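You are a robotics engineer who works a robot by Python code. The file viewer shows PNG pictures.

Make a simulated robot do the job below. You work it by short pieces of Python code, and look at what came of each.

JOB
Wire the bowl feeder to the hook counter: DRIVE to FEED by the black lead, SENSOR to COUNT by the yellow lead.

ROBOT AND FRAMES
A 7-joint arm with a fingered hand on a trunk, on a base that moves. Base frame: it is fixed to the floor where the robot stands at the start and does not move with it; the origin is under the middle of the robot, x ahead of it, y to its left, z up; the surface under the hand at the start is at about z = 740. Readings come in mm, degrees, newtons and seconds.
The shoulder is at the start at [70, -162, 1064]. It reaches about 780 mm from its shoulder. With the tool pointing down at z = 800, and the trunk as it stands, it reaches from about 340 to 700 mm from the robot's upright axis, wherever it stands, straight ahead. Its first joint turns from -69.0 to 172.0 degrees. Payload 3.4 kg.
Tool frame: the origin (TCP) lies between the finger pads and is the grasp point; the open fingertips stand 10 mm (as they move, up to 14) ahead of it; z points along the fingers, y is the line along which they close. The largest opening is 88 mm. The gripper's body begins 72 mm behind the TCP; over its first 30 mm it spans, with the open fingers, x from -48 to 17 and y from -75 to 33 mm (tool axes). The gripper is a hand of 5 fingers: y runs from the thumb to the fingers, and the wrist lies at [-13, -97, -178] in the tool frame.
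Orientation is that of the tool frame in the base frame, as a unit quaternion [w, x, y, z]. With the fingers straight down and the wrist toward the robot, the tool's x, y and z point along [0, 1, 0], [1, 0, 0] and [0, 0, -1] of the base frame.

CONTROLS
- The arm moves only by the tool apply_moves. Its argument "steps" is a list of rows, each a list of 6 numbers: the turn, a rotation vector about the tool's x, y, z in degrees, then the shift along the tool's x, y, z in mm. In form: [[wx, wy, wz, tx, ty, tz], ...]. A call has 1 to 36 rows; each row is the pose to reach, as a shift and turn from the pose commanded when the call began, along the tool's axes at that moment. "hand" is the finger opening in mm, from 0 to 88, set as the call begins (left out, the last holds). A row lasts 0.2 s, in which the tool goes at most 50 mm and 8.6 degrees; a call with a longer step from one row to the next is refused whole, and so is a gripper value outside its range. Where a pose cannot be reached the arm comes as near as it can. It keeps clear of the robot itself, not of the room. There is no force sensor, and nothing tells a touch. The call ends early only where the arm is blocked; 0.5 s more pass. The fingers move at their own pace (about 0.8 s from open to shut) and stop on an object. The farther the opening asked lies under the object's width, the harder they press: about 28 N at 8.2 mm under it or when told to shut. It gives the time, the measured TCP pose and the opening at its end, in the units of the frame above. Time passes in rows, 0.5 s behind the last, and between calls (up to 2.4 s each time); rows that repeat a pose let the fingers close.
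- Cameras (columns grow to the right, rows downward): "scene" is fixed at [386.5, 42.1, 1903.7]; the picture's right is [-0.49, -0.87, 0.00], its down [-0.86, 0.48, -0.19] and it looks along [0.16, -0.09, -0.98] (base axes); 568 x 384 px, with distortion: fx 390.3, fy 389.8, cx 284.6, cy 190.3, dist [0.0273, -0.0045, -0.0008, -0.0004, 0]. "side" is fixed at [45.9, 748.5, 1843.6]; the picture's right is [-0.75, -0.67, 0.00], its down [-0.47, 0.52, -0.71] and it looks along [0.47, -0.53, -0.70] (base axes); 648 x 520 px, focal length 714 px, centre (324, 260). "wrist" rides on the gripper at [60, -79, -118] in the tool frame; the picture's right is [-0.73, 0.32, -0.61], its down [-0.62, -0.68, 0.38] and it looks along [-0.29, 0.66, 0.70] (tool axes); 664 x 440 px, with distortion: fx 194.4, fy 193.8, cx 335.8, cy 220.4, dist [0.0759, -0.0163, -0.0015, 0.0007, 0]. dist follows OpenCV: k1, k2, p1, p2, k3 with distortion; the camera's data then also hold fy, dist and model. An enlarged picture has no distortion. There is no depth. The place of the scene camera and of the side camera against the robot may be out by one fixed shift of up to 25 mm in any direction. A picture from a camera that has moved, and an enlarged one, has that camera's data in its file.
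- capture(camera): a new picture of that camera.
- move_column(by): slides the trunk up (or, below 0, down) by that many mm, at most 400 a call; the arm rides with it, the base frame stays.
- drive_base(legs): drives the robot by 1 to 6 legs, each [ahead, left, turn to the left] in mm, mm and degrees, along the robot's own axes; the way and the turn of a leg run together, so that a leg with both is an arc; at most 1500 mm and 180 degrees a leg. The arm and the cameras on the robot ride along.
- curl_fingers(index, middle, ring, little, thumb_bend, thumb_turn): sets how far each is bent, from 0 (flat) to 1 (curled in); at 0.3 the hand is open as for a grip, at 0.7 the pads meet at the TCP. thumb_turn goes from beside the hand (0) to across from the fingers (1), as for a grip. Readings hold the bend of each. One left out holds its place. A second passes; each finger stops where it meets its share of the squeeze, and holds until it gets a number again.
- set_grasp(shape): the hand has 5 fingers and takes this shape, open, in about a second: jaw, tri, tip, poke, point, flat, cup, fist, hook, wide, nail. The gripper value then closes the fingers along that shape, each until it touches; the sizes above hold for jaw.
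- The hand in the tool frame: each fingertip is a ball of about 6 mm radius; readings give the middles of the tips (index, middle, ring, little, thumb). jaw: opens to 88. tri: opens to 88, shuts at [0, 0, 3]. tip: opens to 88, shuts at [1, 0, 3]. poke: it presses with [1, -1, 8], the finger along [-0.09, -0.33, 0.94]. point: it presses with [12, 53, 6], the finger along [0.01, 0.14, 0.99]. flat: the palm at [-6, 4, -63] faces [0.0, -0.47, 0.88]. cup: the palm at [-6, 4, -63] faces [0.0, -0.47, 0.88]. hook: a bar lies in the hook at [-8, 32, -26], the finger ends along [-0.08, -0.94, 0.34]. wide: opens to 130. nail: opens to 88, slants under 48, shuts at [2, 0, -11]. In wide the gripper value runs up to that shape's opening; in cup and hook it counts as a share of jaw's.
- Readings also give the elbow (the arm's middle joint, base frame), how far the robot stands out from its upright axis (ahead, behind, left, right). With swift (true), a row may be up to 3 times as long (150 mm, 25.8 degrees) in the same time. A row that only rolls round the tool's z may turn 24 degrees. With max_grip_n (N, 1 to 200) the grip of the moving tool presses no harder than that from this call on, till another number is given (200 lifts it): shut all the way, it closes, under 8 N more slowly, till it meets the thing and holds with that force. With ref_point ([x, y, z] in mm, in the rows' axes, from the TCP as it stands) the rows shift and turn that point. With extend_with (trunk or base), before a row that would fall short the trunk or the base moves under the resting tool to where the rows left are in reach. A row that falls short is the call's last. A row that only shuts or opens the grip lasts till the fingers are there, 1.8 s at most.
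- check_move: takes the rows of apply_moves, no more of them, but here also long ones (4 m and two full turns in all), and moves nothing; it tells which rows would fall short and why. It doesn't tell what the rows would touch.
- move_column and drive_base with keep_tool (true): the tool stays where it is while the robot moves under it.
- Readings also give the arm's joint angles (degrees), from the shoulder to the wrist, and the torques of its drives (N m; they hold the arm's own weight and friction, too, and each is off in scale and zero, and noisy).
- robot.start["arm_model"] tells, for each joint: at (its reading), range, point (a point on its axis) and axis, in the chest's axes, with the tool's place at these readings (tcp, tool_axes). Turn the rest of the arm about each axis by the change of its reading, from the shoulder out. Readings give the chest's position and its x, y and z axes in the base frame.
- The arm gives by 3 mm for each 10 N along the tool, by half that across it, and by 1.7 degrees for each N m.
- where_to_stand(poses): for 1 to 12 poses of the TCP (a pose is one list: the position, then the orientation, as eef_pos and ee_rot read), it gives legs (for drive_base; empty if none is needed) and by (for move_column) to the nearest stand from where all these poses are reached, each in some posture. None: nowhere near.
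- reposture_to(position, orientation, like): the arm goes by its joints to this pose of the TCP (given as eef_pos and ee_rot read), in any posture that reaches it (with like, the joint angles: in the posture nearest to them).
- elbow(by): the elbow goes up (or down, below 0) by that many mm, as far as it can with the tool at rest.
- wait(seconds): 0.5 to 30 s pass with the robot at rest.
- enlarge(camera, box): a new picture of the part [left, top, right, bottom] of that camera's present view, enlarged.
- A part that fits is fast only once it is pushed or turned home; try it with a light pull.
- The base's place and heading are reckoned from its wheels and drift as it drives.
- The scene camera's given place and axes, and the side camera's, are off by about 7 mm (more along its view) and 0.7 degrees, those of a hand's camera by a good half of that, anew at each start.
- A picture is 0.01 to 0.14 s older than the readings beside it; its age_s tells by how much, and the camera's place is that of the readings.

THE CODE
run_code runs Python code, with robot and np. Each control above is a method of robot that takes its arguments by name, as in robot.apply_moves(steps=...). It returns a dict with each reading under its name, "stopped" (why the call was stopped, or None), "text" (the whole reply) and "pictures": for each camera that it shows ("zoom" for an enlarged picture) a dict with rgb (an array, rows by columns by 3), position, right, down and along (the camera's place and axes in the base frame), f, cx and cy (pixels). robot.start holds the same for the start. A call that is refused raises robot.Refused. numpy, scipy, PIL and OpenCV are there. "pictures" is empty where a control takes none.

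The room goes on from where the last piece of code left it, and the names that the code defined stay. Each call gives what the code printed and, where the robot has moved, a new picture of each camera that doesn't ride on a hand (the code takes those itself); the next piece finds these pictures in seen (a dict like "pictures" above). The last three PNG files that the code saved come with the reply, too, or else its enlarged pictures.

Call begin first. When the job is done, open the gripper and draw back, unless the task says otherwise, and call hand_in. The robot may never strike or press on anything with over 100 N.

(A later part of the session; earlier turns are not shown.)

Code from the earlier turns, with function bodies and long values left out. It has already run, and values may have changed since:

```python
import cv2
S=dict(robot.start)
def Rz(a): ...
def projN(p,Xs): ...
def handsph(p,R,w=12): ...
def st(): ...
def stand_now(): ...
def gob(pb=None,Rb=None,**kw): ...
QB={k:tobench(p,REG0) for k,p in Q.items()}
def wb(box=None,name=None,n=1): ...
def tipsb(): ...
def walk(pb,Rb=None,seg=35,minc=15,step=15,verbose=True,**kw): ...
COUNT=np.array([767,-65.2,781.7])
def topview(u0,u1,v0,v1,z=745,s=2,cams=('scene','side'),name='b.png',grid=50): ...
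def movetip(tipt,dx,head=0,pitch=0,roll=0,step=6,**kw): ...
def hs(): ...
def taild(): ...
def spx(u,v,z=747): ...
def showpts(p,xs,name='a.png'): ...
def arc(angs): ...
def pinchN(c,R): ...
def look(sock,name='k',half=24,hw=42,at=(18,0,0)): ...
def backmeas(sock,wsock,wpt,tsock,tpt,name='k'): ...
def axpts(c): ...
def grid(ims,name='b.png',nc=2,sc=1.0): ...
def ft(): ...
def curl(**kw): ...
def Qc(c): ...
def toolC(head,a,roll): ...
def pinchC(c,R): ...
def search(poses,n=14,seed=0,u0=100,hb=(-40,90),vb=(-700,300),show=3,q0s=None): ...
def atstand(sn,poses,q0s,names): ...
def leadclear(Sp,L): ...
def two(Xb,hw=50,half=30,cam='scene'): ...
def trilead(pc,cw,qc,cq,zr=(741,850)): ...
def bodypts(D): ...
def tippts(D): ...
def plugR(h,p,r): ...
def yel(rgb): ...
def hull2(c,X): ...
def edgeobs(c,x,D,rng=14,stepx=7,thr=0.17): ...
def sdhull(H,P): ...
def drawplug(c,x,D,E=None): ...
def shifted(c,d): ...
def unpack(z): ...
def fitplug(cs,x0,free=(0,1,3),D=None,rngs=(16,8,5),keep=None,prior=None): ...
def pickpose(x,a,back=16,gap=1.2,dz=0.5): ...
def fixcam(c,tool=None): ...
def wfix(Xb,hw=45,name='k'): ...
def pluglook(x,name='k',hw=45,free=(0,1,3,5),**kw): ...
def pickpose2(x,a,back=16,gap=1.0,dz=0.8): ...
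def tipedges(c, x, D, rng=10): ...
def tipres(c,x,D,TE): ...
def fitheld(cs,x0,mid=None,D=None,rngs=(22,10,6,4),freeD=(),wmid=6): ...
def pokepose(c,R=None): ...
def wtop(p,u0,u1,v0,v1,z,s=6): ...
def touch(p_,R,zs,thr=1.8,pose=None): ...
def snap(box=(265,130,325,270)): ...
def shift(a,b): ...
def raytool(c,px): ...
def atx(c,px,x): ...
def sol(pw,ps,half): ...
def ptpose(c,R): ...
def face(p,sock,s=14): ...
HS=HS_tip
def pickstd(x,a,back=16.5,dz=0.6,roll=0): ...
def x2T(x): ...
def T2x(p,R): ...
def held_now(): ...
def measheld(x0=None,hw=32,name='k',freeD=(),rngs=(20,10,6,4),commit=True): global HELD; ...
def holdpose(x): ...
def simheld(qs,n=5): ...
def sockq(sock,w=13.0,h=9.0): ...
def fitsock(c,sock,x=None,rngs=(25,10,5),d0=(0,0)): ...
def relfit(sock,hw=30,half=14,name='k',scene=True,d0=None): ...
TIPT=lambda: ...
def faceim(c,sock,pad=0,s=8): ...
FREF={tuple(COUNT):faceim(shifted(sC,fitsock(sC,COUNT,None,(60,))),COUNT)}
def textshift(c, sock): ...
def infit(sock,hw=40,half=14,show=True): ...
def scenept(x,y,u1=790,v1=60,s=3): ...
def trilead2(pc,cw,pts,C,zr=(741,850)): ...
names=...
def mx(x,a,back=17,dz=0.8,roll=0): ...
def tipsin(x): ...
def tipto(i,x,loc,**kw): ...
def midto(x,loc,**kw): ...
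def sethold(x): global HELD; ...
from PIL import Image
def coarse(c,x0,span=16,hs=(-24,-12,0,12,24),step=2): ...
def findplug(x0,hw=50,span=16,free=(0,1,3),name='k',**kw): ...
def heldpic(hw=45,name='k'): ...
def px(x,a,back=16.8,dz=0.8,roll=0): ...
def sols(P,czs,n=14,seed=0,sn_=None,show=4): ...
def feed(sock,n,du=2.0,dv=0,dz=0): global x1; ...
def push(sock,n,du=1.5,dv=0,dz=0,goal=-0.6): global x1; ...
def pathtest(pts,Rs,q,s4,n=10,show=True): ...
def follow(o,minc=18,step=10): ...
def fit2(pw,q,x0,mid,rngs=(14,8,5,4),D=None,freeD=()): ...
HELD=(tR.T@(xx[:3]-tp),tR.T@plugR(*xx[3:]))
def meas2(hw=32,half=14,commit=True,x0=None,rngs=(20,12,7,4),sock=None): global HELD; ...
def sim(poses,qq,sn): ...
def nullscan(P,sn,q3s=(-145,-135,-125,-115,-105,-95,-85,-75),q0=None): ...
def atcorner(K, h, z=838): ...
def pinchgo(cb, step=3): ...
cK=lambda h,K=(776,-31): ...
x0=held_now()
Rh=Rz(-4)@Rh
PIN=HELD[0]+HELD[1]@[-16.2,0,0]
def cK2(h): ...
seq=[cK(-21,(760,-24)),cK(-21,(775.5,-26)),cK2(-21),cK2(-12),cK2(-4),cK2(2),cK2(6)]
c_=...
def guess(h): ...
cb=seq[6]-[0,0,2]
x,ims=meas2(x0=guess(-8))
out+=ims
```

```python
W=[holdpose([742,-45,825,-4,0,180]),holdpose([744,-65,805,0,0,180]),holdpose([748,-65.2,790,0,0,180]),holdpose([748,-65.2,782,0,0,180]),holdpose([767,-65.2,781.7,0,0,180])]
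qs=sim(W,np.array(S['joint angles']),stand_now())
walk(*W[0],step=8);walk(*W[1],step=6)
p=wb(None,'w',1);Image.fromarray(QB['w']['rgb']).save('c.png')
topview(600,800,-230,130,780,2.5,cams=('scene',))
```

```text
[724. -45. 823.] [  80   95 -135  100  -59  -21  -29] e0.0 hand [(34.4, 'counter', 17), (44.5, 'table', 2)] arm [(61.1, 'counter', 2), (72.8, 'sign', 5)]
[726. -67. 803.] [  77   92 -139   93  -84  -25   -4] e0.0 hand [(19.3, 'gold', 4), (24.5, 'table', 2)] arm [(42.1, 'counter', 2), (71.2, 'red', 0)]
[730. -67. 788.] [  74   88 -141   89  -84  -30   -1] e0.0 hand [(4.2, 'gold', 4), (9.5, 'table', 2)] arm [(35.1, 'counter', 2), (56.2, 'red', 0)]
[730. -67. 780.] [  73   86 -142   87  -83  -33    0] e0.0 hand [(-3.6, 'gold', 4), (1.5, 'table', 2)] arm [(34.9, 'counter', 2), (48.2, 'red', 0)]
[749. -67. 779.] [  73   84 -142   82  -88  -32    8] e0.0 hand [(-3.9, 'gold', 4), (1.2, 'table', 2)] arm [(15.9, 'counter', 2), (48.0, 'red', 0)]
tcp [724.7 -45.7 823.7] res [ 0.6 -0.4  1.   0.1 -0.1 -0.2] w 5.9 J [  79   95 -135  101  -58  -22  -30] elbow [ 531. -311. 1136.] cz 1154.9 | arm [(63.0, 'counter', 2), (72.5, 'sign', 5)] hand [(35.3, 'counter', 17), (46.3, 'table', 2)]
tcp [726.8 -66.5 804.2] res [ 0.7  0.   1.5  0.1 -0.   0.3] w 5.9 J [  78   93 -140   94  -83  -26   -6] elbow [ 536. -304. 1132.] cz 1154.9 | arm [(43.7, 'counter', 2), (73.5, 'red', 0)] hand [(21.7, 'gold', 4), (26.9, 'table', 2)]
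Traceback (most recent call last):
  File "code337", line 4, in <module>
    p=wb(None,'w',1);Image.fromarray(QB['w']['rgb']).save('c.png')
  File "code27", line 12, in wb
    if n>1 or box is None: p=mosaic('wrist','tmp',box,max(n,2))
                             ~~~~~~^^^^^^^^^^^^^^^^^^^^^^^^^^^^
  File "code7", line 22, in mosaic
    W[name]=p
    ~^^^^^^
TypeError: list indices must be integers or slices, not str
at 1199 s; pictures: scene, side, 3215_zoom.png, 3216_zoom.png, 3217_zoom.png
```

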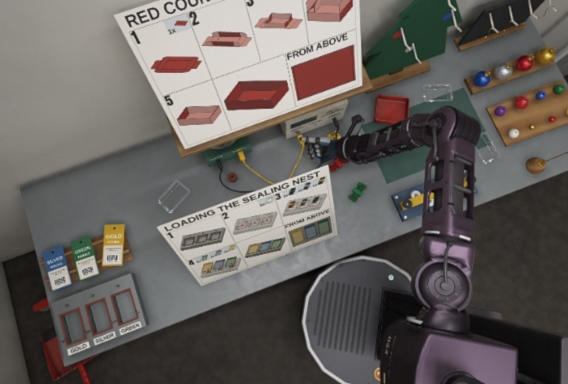

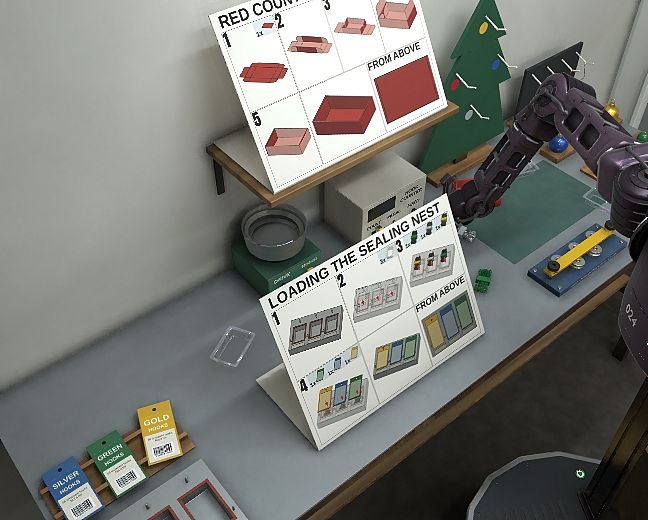

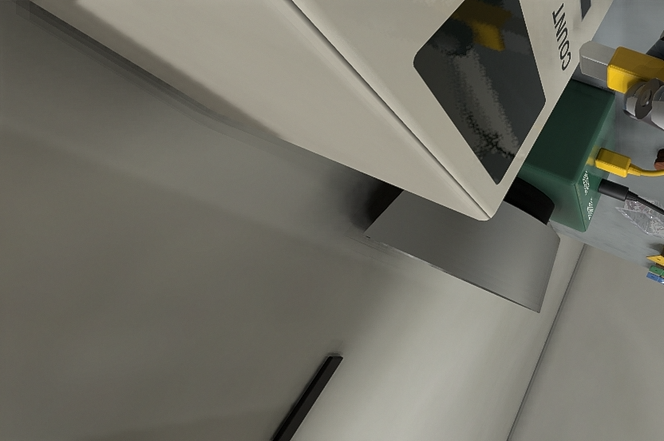

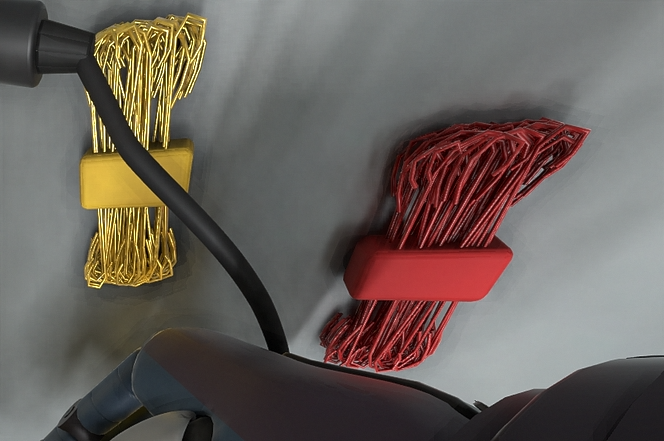

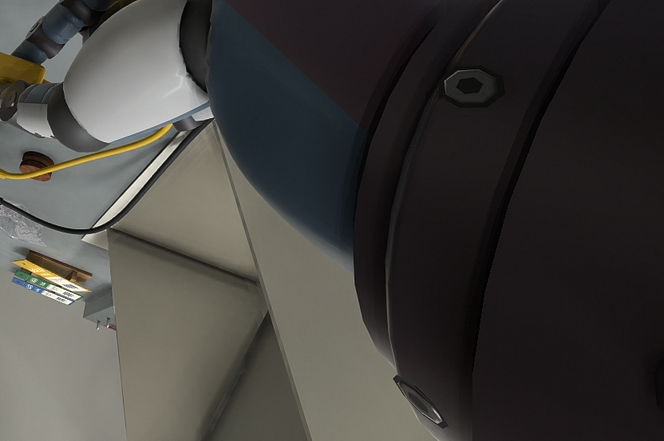

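```python
WP=W;W={}
import types,dis
used={}
for k,f in list(globals().items()):
    if isinstance(f,types.FunctionType) and f.__code__.co_filename.startswith('code'):
        def names(co):
            s={i.argval for i in dis.get_instructions(co) if i.opname=='LOAD_GLOBAL'}
            for c_ in co.co_consts:
                if isinstance(c_,types.CodeType): s|=names(c_)
            return s
        for n in names(f.__code__):
            if n in ('A','E','P0','P1','P2','PE','PC','W','sim','seq','guess','cK','Rh','PIN','out','sn','qq','c','q','x','pw','ps','mid','sh','D_','fit2','meas2'): used.setdefault(n,[]).append(k)
print(used)
p=wb(None,'w',1);Image.fromarray(QB['w']['rgb']).save('c.png')
topview(600,800,-230,130,780,2.5,cams=('scene',))
print(np.round(HS,0))
```

```text
{'W': ['wshot', 'mosaic'], 'q': ['sol'], 'seq': ['step_', 'rec', 'hs'], 'fit2': ['meas2'], 'Rh': ['pinchgo'], 'PIN': ['pinchgo'], 'cK': ['cK2']}
[[   0.   12.    3.    6.]
 [   2.   18.   -9.    7.]
 [   3.   29.  -27.    8.]
 [   6.   28.  -46.    8.]
 [   9.   25.  -64.    9.]
 [  -8.   29.  -23.    8.]
 [  -7.   28.  -45.    8.]
 [  -7.   26.  -62.    9.]
 [ -22.   24.  -29.    8.]
 [ -20.   18.  -50.    8.]
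 [ -19.   20.  -70.    9.]
 [ -35.   11.  -37.    7.]
 [ -34.   12.  -55.    8.]
 [ -36.   14.  -73.   11.]
 [  -7.    1.  -27.    7.]
 [ -22.   -4.  -31.    7.]
 [ -32.   -5.  -38.    7.]
 [   0.  -12.    3.    6.]
 [   0.  -22.  -15.    8.]
 [   0.  -29.  -42.   10.]
 [   0.  -25.  -62.   14.]
 [   0.  -10.  -88.   20.]
 [ -28.  -10.  -88.   20.]
 [   0.  -36. -100.   22.]
 [ -26.  -36. -100.   22.]
 [ -13.  -56. -123.   39.]
 [ -13.  -72. -145.   40.]
 [  64.  -87. -126.   20.]
 [  35.  -75. -135.   10.]
 [  60. -103. -150.    8.]]
at 1199 s; pictures: c.png, b.png
```

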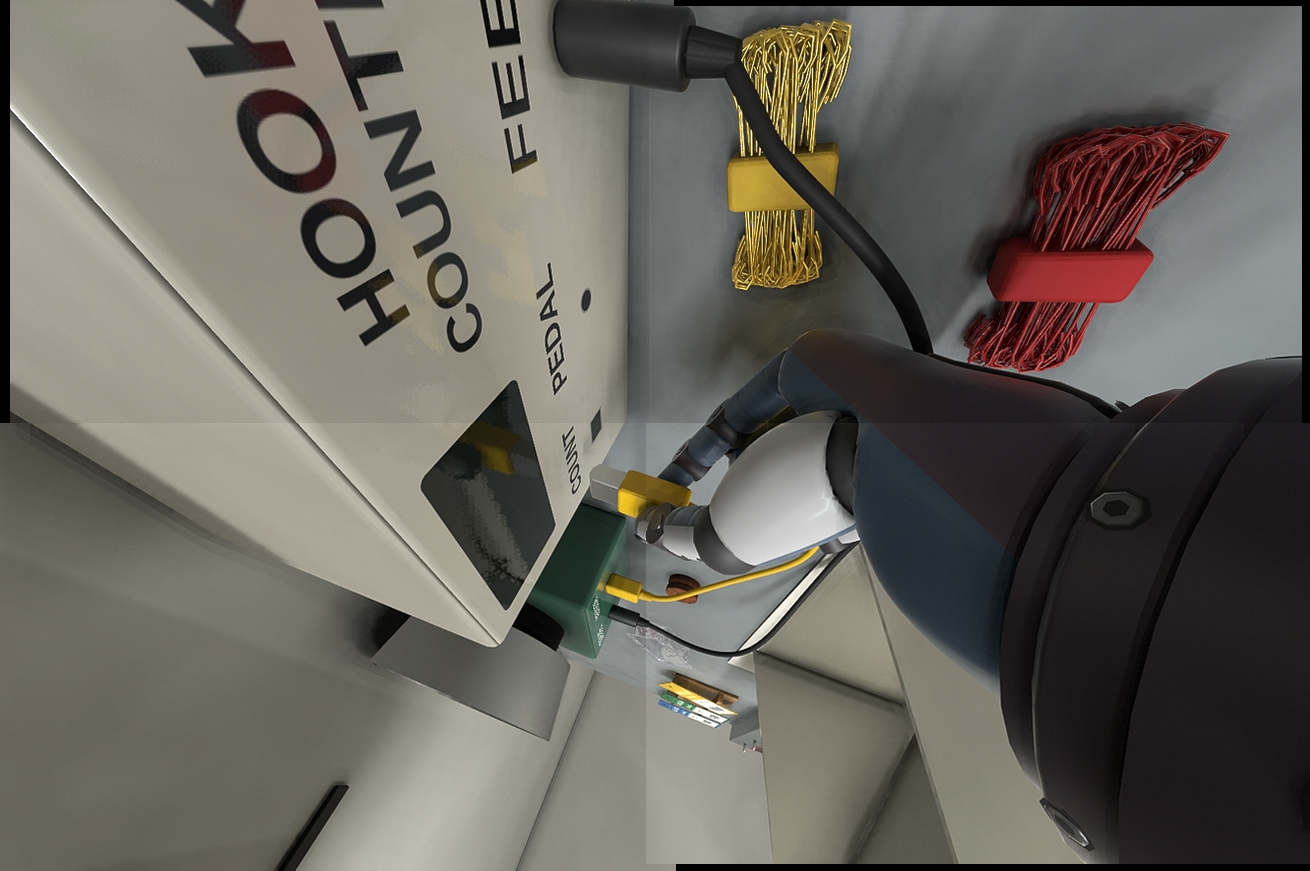

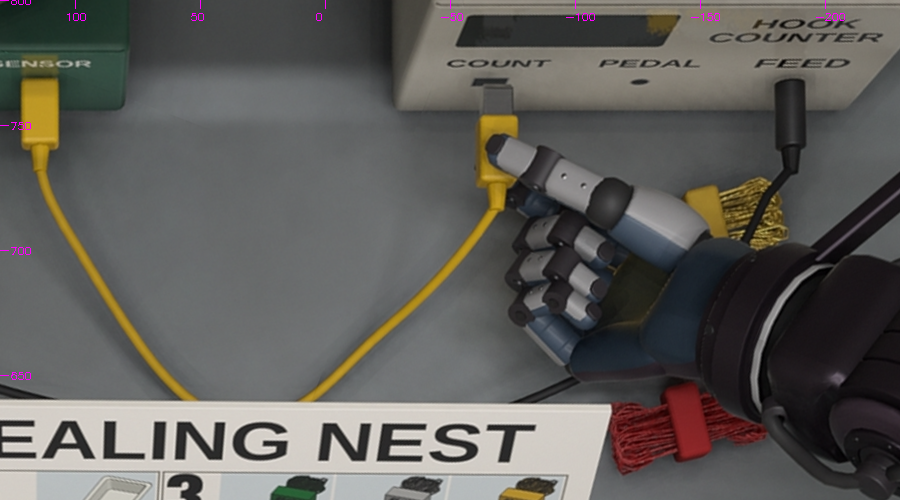

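```python
pw_=QB['w'];print(pw_['rgb'].shape,pw_['f'],pw_['cx'],pw_['cy'])
def onz(p,uv,z):
    d=p['along']+p['right']*(uv[0]-p['cx'])/p['f']+p['down']*(uv[1]-p['cy'])/p['f'];return p['position']+d*(z-p['position'][2])/d[2]
for uv in((735,288),(820,282),(730,155),(838,147),(835,210),(730,210),(740,30),(850,22)): print(uv,np.round(onz(pw_,uv,747),1))
for P in WP[3:]:
    H=handsph(*P,12);print(np.round(H[[1,2,3,4,5,6,7,13]],1))
```

```text
(871, 1310, 3) 400.25 669.0169082125603 431.5382742257742
(735, 288) [ 725.3 -123.2  747. ]
(820, 282) [ 698.1 -132.2  747. ]
(730, 155) [ 735.2 -162.5  747. ]
(838, 147) [ 706.6 -168.8  747. ]
(835, 210) [ 701.6 -154.   747. ]
(730, 210) [ 732.3 -148.1  747. ]
(740, 30) [ 737.9 -188.   747. ]
(850, 22) [ 713.  -191.8  747. ]
[[ 726.4  -75.1  761.6    7. ]
 [ 716.9  -90.3  750.5    8. ]
 [ 708.6 -107.6  751.3    8. ]
 [ 700.9 -124.2  754.1    9. ]
 [ 710.1  -80.7  750.7    8. ]
 [ 698.4  -99.4  751.6    8. ]
 [ 688.8 -113.5  753.5    9. ]
 [ 658.9 -106.3  766.    11. ]]
[[ 745.4  -75.1  761.3    7. ]
 [ 735.9  -90.3  750.2    8. ]
 [ 727.6 -107.6  751.     8. ]
 [ 719.9 -124.2  753.8    9. ]
 [ 729.1  -80.7  750.4    8. ]
 [ 717.4  -99.4  751.3    8. ]
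 [ 707.8 -113.5  753.2    9. ]
 [ 677.9 -106.3  765.7   11. ]]
at 1199 s; pictures: none, as the robot has not moved
```

```python
walk(*holdpose([747,-52,797,0,0,180]),step=5);walk(*holdpose([747,-52,783.5,0,0,180]),step=3)
g0=wfix([715,-140,747],45,'g0')
gob(*holdpose([747,-65.2,783,0,0,180]),step=3,hold=1);st()
g1=wfix([715,-140,747],45,'g1')
x,ims=meas2()
def ortho(p,u0,u1,v0,v1,z,s=4):
    U,V=np.meshgrid(u1-np.arange(int((u1-u0)*s))/s,v1-np.arange(int((v1-v0)*s))/s,indexing='ij');X=np.c_[U.ravel(),V.ravel(),np.full(U.size,z)]
    uv=projN(p,X)[0].reshape(*U.shape,2).astype(np.float32);im=cv2.remap(p['rgb'],uv[...,0],uv[...,1],cv2.INTER_LINEAR)
    for u in range(int(np.ceil(u0/10)*10),int(u1),10): cv2.putText(im,str(u),(2,int((u1-u)*s)+3),0,.35,(255,0,255),1)
    for v in range(int(np.ceil(v0/10)*10),int(v1),10): cv2.putText(im,str(v),(int((v1-v)*s)-14,10),0,.3,(255,0,255),1);cv2.line(im,(int((v1-v)*s),12),(int((v1-v)*s),18),(255,0,255),1)
    return im
grid([ortho(g0,670,760,-215,-90,747,5),ortho(g1,670,760,-215,-90,747,5)]+ims,'a.png',2)
```

```text
tcp [729.  -54.8 794.1] res [-0.3 -1.2 -0.6 -0.   0.   0.1] w 5.8 J [  76   89 -140   92  -79  -28   -7] elbow [ 545. -286. 1128.] cz 1154.9 | arm [(38.2, 'counter', 2), (64.9, 'red', 0)] hand [(17.2, 'gold', 4), (18.2, 'table', 2)]
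tcp [729.7 -53.9 784.3] res [ 0.5 -0.4  3.1  0.1  0.1  0. ] w 5.8 J [  75   87 -141   90  -79  -30   -6] elbow [ 549. -277. 1120.] cz 1151.7 | arm [(36.8, 'counter', 2), (53.0, 'red', 0)] hand [(6.1, 'table', 2), (8.5, 'gold', 4)]
tcp [728.1 -65.6 780.4] res [-0.8  1.3 -0.3  0.1  0.1 -0.1] w 5.8 J [  74   88 -142   90  -82  -32   -3] elbow [ 547. -282. 1121.] cz 1151.8 | arm [(37.9, 'counter', 2), (51.4, 'red', 0)] hand [(-0.3, 'gold', 4), (4.8, 'table', 2)]
plug [ 745.9  -63.7  783.     0.4    0.8 -180.8] a 35.0 yaw -1.7 tips [-15.1  -1.2  10.5 -14.9  -1.2  -8.2] sh [-4.3 -5.5] res [-0.8  1.3 -0.3  0.1  0.1 -0.1]
at 1203 s; pictures: scene, side, a.png
```

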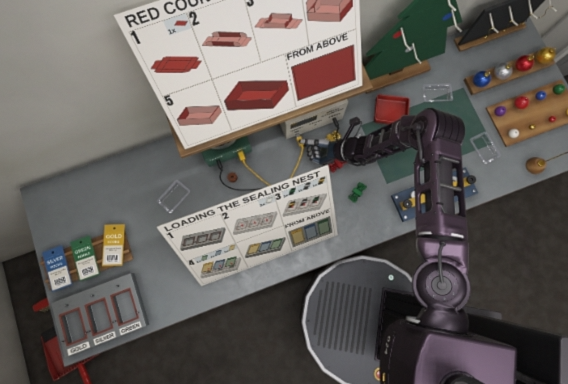

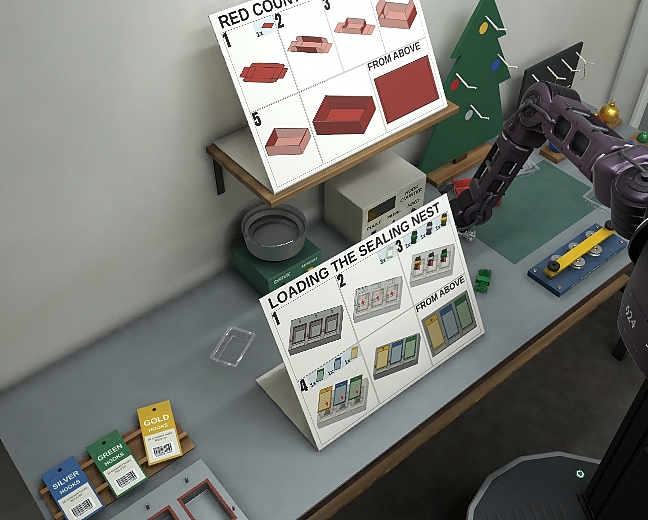

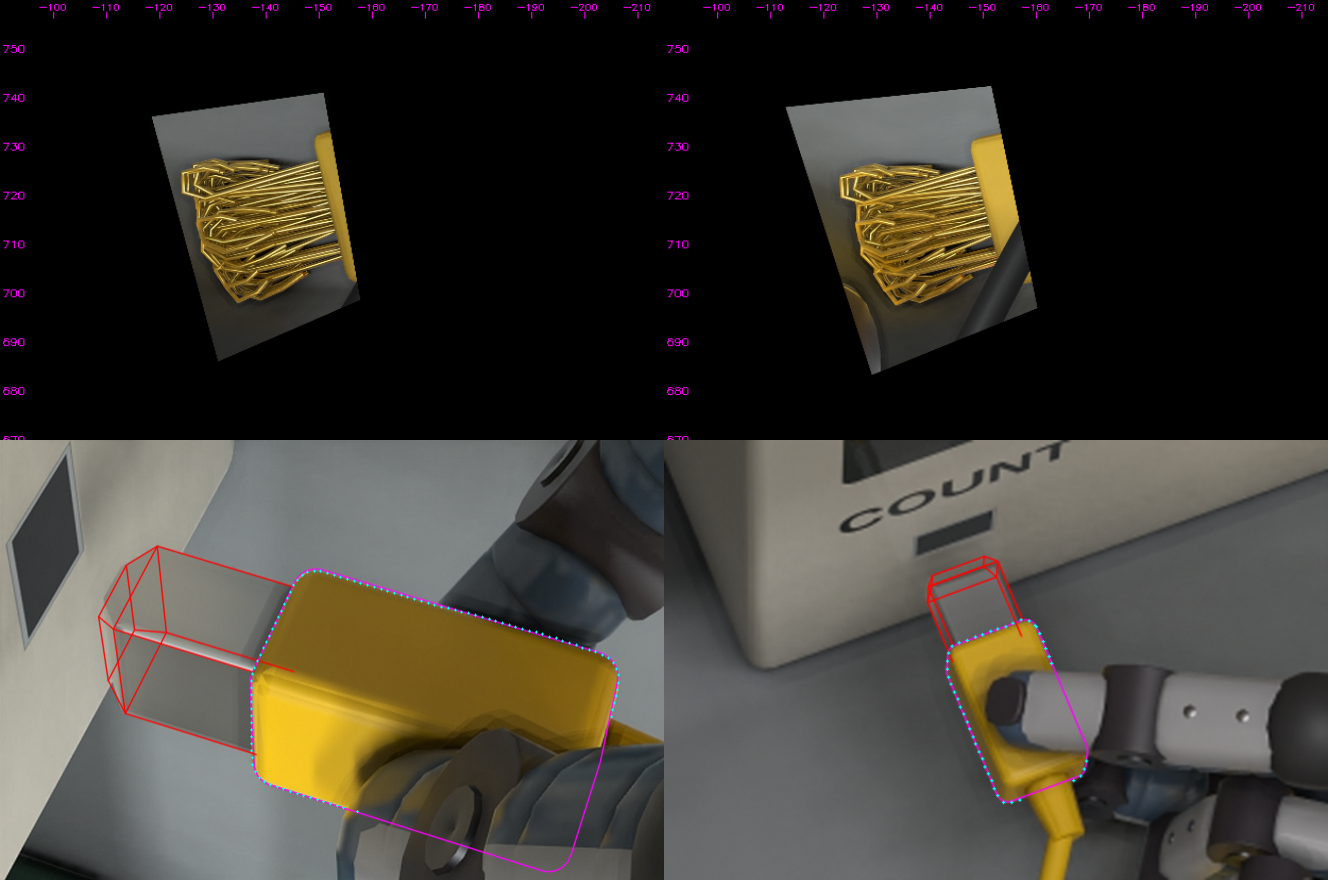

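```python
movetip(TIPT(),[3.5,-0.5,0],step=2,hold=1)
x1,d=relfit(COUNT)
```

```text
tip-sock [-3.77  1.25  3.05] h,p,r [0.2 0.  0.2] reading offset [ 0.3 -0.2  2.2] res [-1.   0.4  0.3] gap 7.8
at 1204 s; pictures: scene, side, a.png
```

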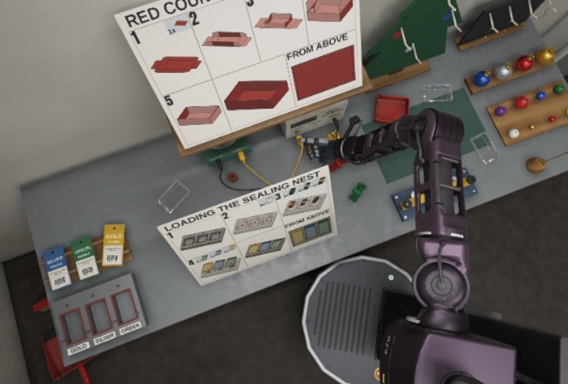

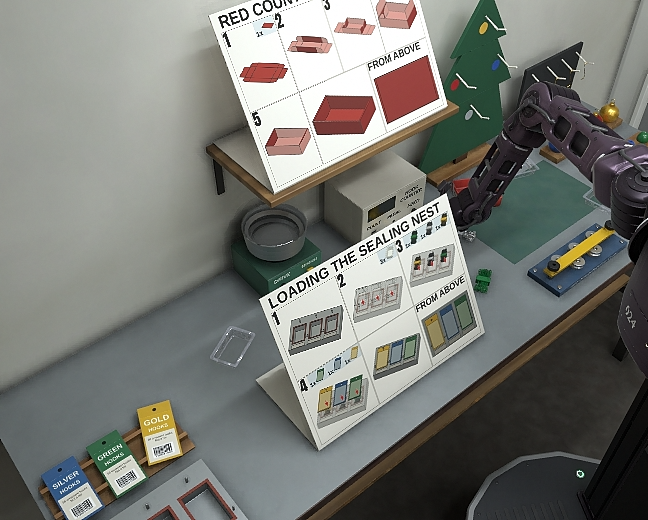

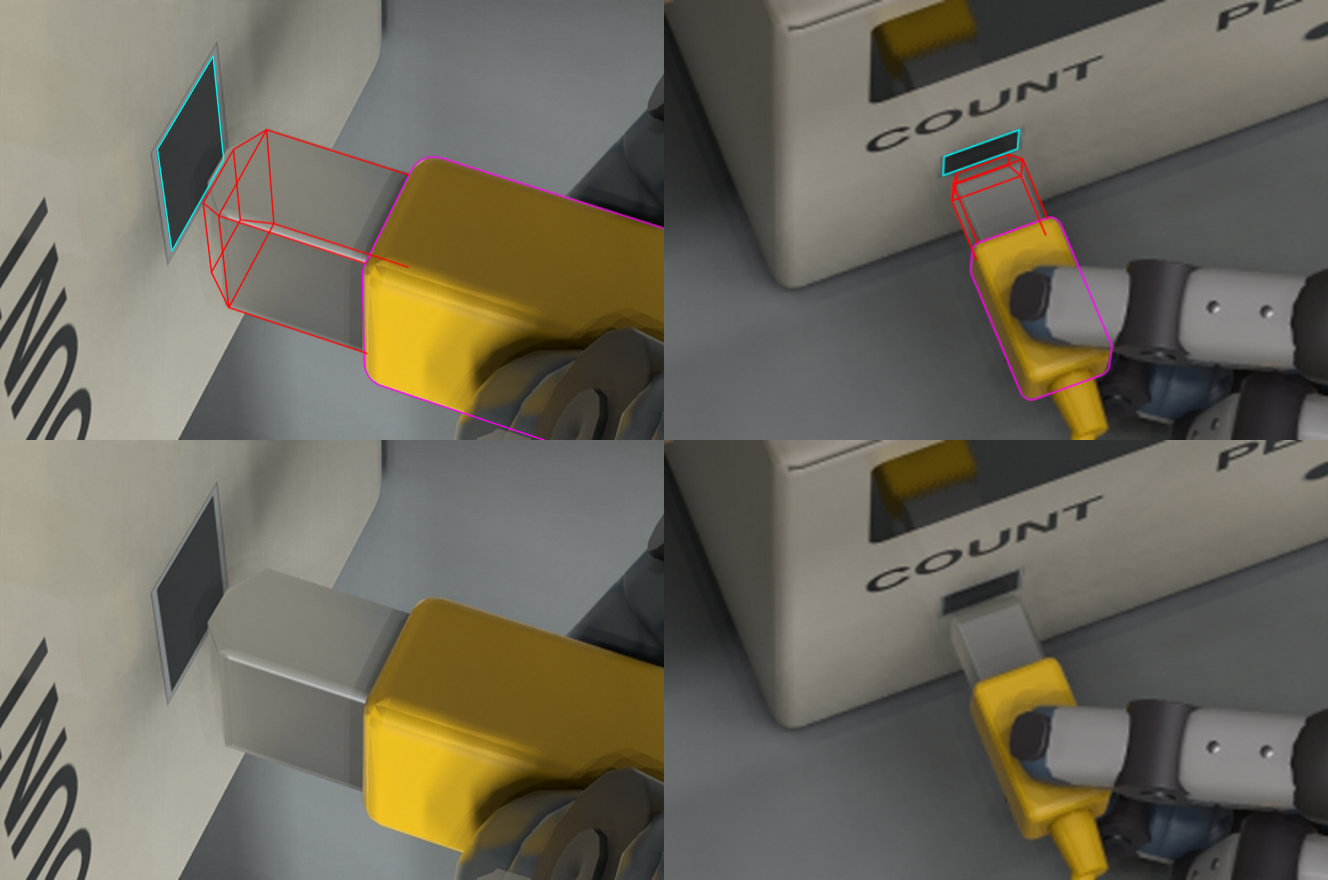

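```python
movetip(TIPT(),[0.5,-1.25,-3.0],step=1.5,hold=1)
x1,d=relfit(COUNT);st()
p=wfix(np.array(COUNT)+[-6,0,3],40);FREF[tuple(COUNT)]=faceim(shifted(p,fitsock(p,COUNT,x1,(30,))),COUNT)
Image.fromarray(FREF[tuple(COUNT)]).save('c.png')
```

```text
tip-sock [-3.91  0.05 -0.12] h,p,r [ 0.1 -0.1  0.1] reading offset [-0.8  0.9  1.9] res [-0.7 -0.5  0.4] gap 7.8
tcp [732.5 -69.2 778.1] res [-0.7 -0.5  0.4  0.1  0.1  0. ] w 5.8 J [  73   87 -142   88  -83  -32   -1] elbow [ 548. -278. 1119.] cz 1151.8 | arm [(34.3, 'counter', 2), (48.4, 'red', 0)] hand [(-3.6, 'gold', 4), (1.9, 'table', 2)]
at 1205 s; pictures: scene, side, a.png, c.png
```

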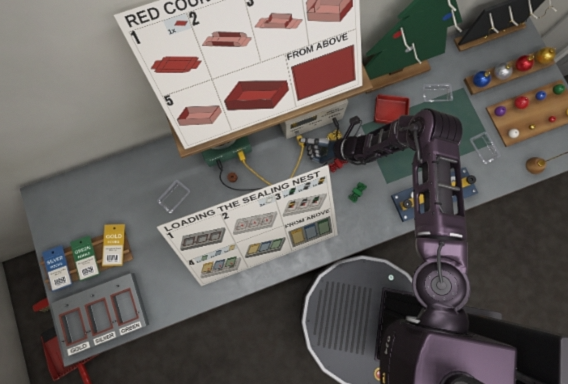

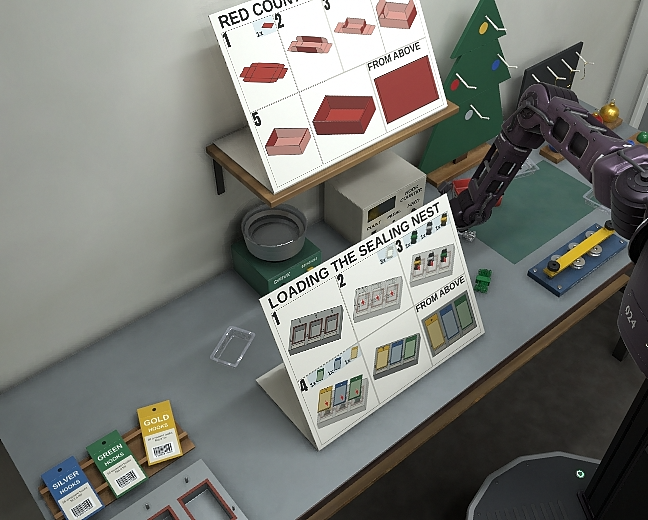

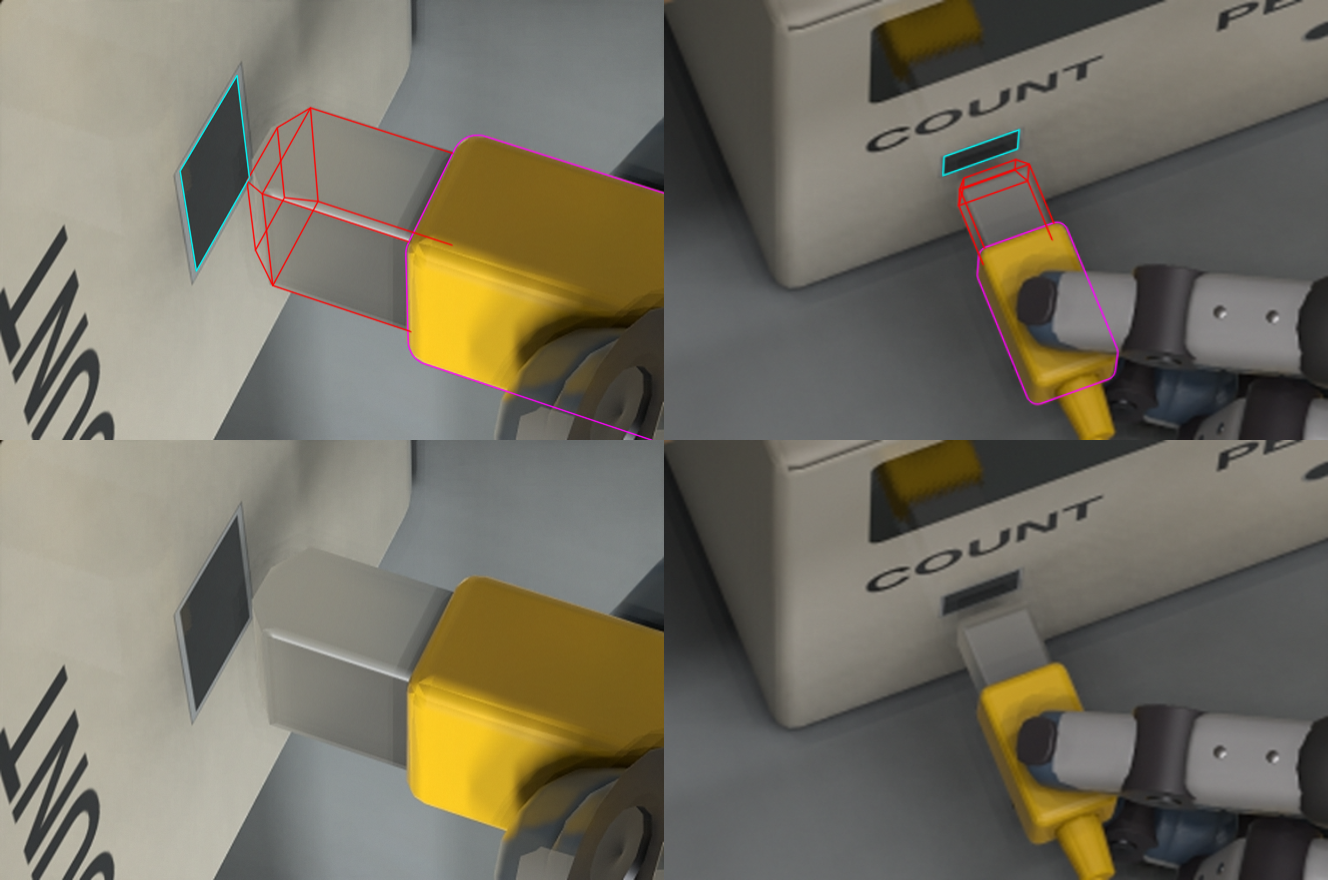

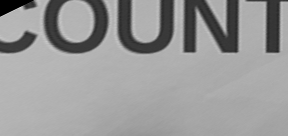

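```python
movetip(TIPT(),[3.0,0,0],step=1.5,hold=1)
x1,ims=infit(COUNT)
```

```text
shoulder-sock [-13.36   0.41  -0.44] h,p,r [0.5 0.3 1.7] cc 0.98 res [-1.2  0.7  0.7] tips [-16.6 -16.6] gap 7.8 [3.88, 5.75, 1.91, -1.47, 0.04, -0.5, -0.02]
at 1206 s; pictures: scene, side, a.png
```

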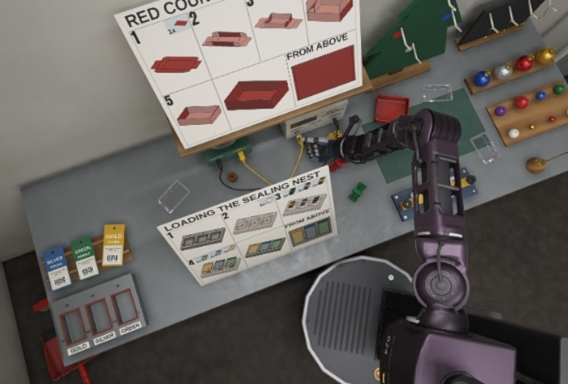

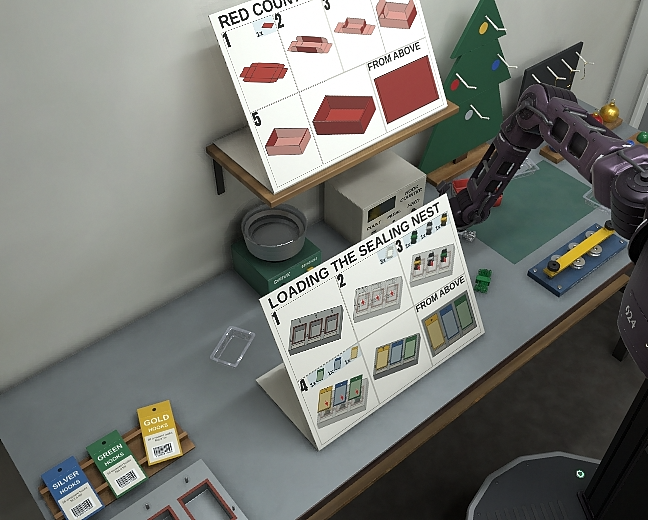

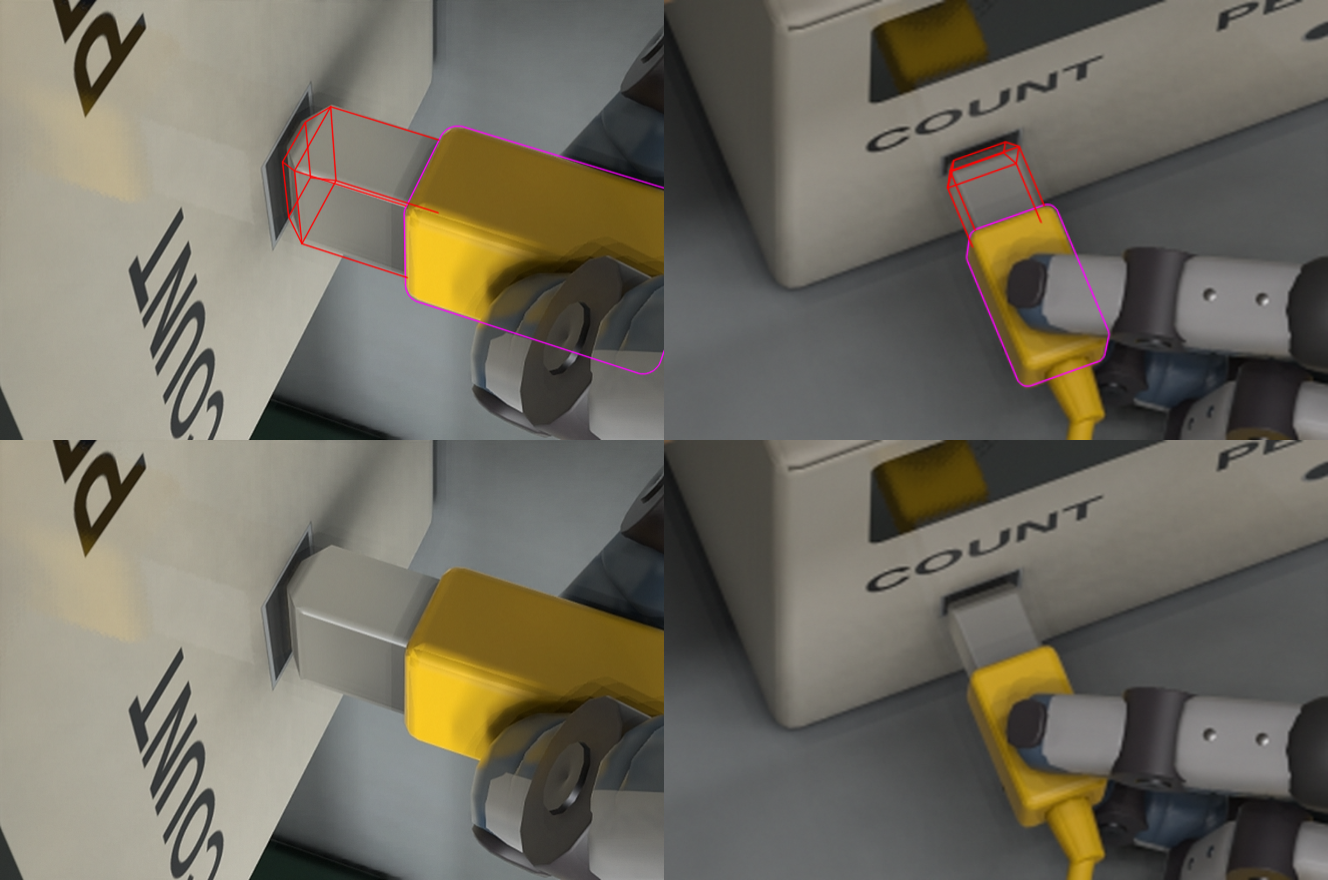

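```python
x1=feed(COUNT,1,2.0,-0.2,0.2);x1=feed(COUNT,3,2.0)
```

```text
shoulder-sock [-11.01  -0.02   0.04] h,p,r [0.7 0.5 1.9] cc 0.97 res [1.3 1.2 1.2] tips [-16.7 -16.6] gap 7.8 [2.87, 4.88, 1.72, -1.56, 0.13, -0.47, -0.03]
shoulder-sock [-9.35 -0.47  0.01] h,p,r [ 1.6  1.8 -3.6] cc 0.97 res [-1.   1.5 -0.8] tips [-12.5 -15.3] gap 7.6 [3.79, 5.67, 2.62, -2.78, 0.39, -1.07, 0.01]
shoulder-sock [-9.14  0.01  0.4 ] h,p,r [ 0.5 -1.2 -3.1] cc 0.97 res [-0.1  0.7  1. ] tips [-14.  -14.5] gap 8.6 [3.26, 5.01, 1.83, -2.25, 0.28, -0.68, 0.09]
halt
at 1210 s; pictures: scene, side, a.png
```

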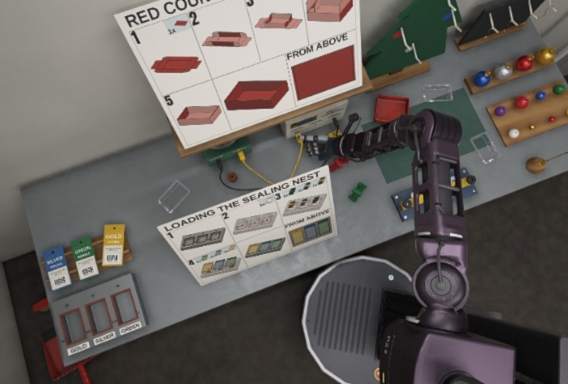

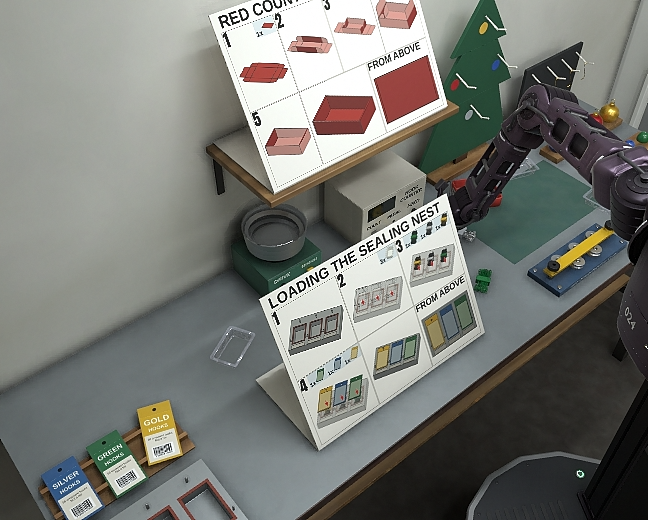

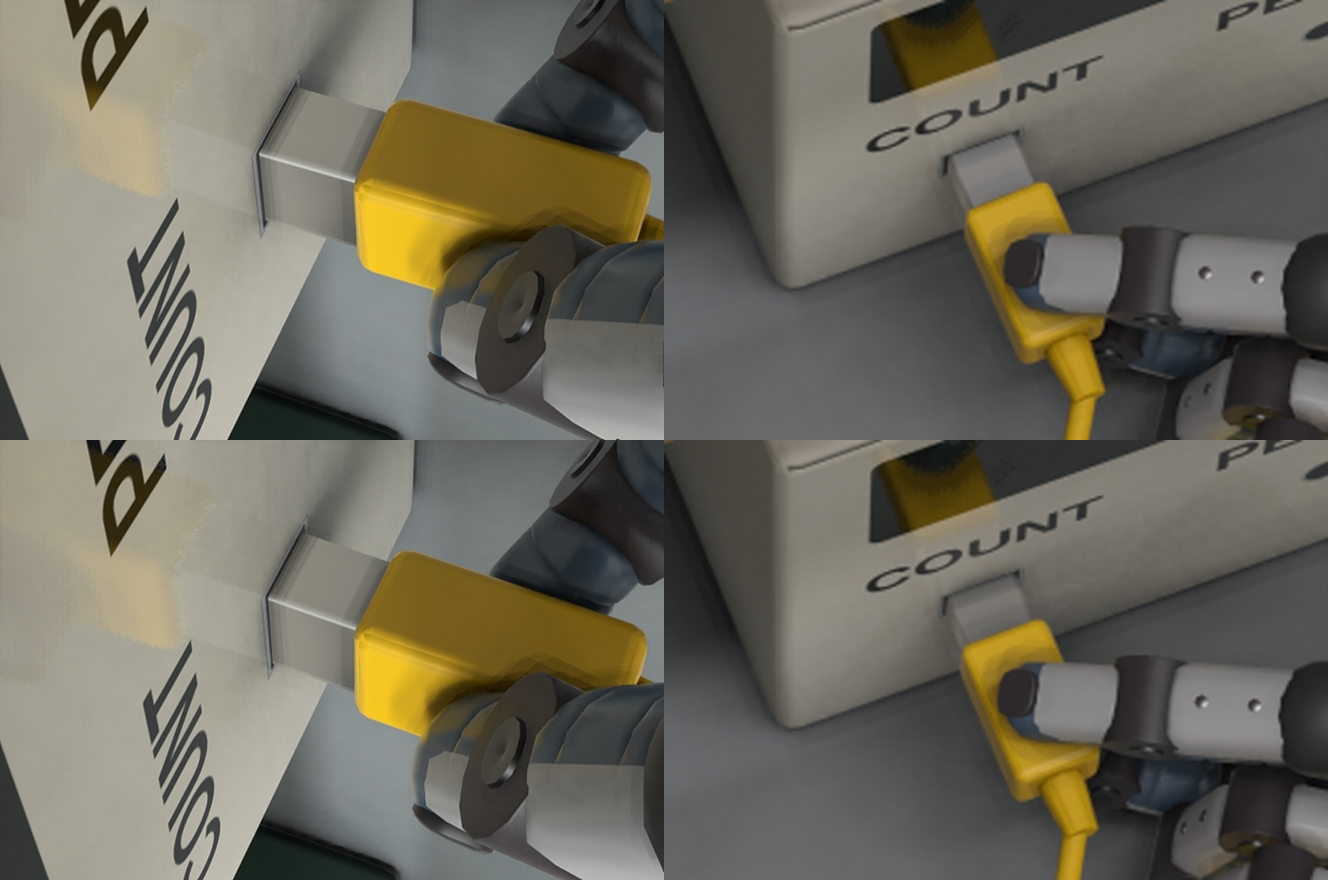

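```python
x1,ims=infit(COUNT,show=False)
g2=wfix([715,-135,747],80,'g2')
grid(ims[:2]+[g2['rgb'],ortho(g2,670,760,-215,-90,747,5)],'a.png',2);st();print(np.round(tipsb(),1))
```

```text
shoulder-sock [-9.13  0.01  0.39] h,p,r [ 0.5 -1.2 -3.1] cc 0.97 res [-0.1  0.7  1. ] tips [-14.  -14.5] gap 8.6 [3.26, 5.01, 1.83, -2.25, 0.28, -0.68, 0.09]
tcp [741.9 -68.  778.9] res [-0.1  0.7  1.   0.1  0.1  0.1] w 5.0 J [  73   87 -141   86  -86  -31    3] elbow [ 548. -277. 1116.] cz 1148.0 | arm [(24.6, 'counter', 2), (47.7, 'red', 0)] hand [(-4.3, 'gold', 4), (1.1, 'table', 2)]
[[ 743.9  -66.9  771. ]
 [ 708.  -105.3  780.5]
 [ 691.9 -101.4  783.7]
 [ 683.1  -98.8  783.7]
 [ 743.8  -65.3  791.5]]
at 1210 s; pictures: a.png
```

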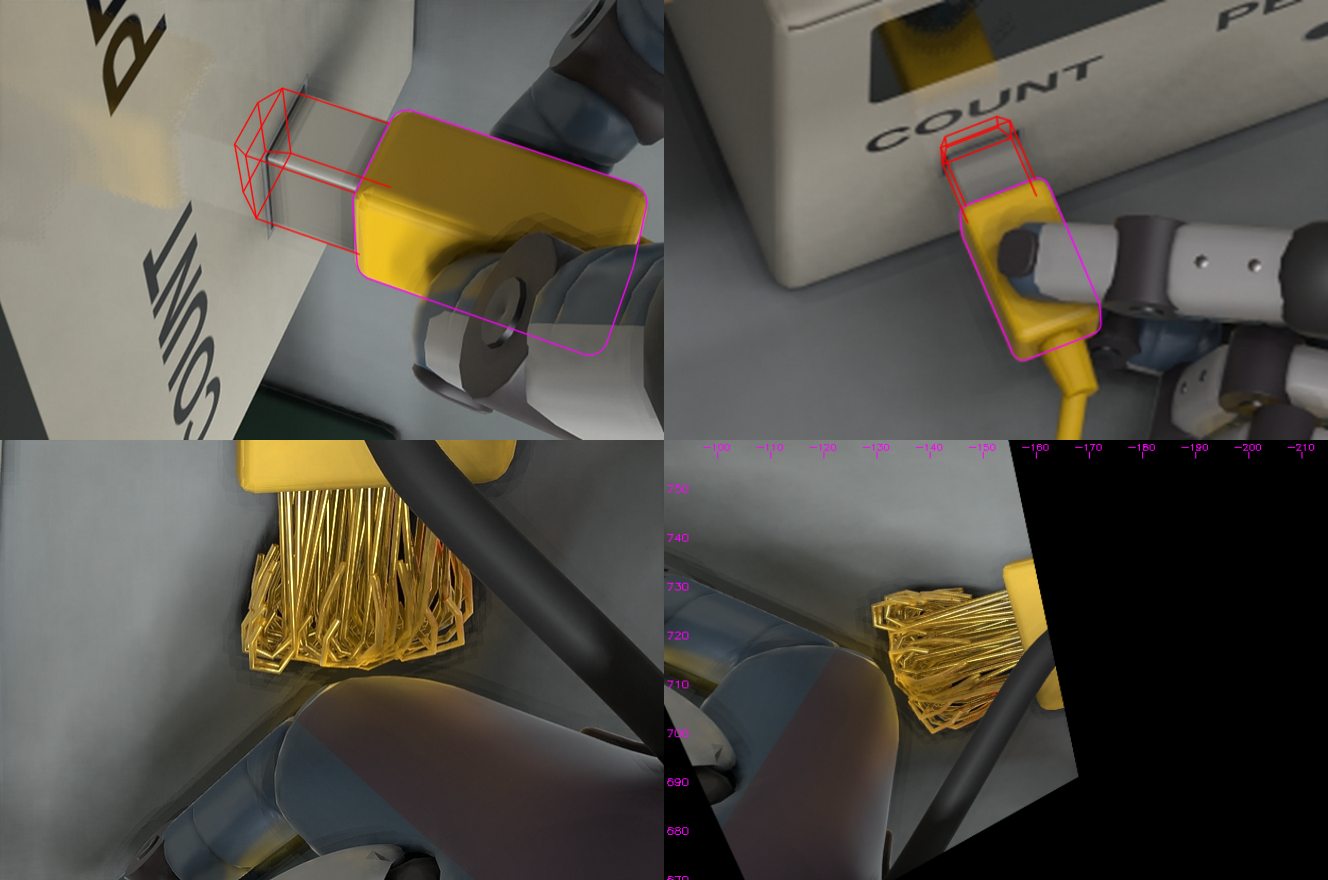

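```python
x1=push(COUNT,2,1.5,0,0)
```

```text
shoulder-sock [-9.01 -0.14 -0.26] h,p,r [ 1.3  1.3 -3. ] cc 0.99 res [-0.8 -0.3  0. ] tips [-13.7 -13.5] gap 6.1 [3.12, 5.18, 1.93, -2.9, 0.33, -0.55, 0.16]
shoulder-sock [-8.33  0.08 -0.58] h,p,r [ 0.7  3.  -1. ] cc 0.98 res [-2.6  1.  -1. ] tips [-14.3 -13.6] gap 6.1 [3.93, 5.54, 2.65, -2.98, 0.56, -0.64, 0.11]
at 1212 s; pictures: scene, side, a.png
```

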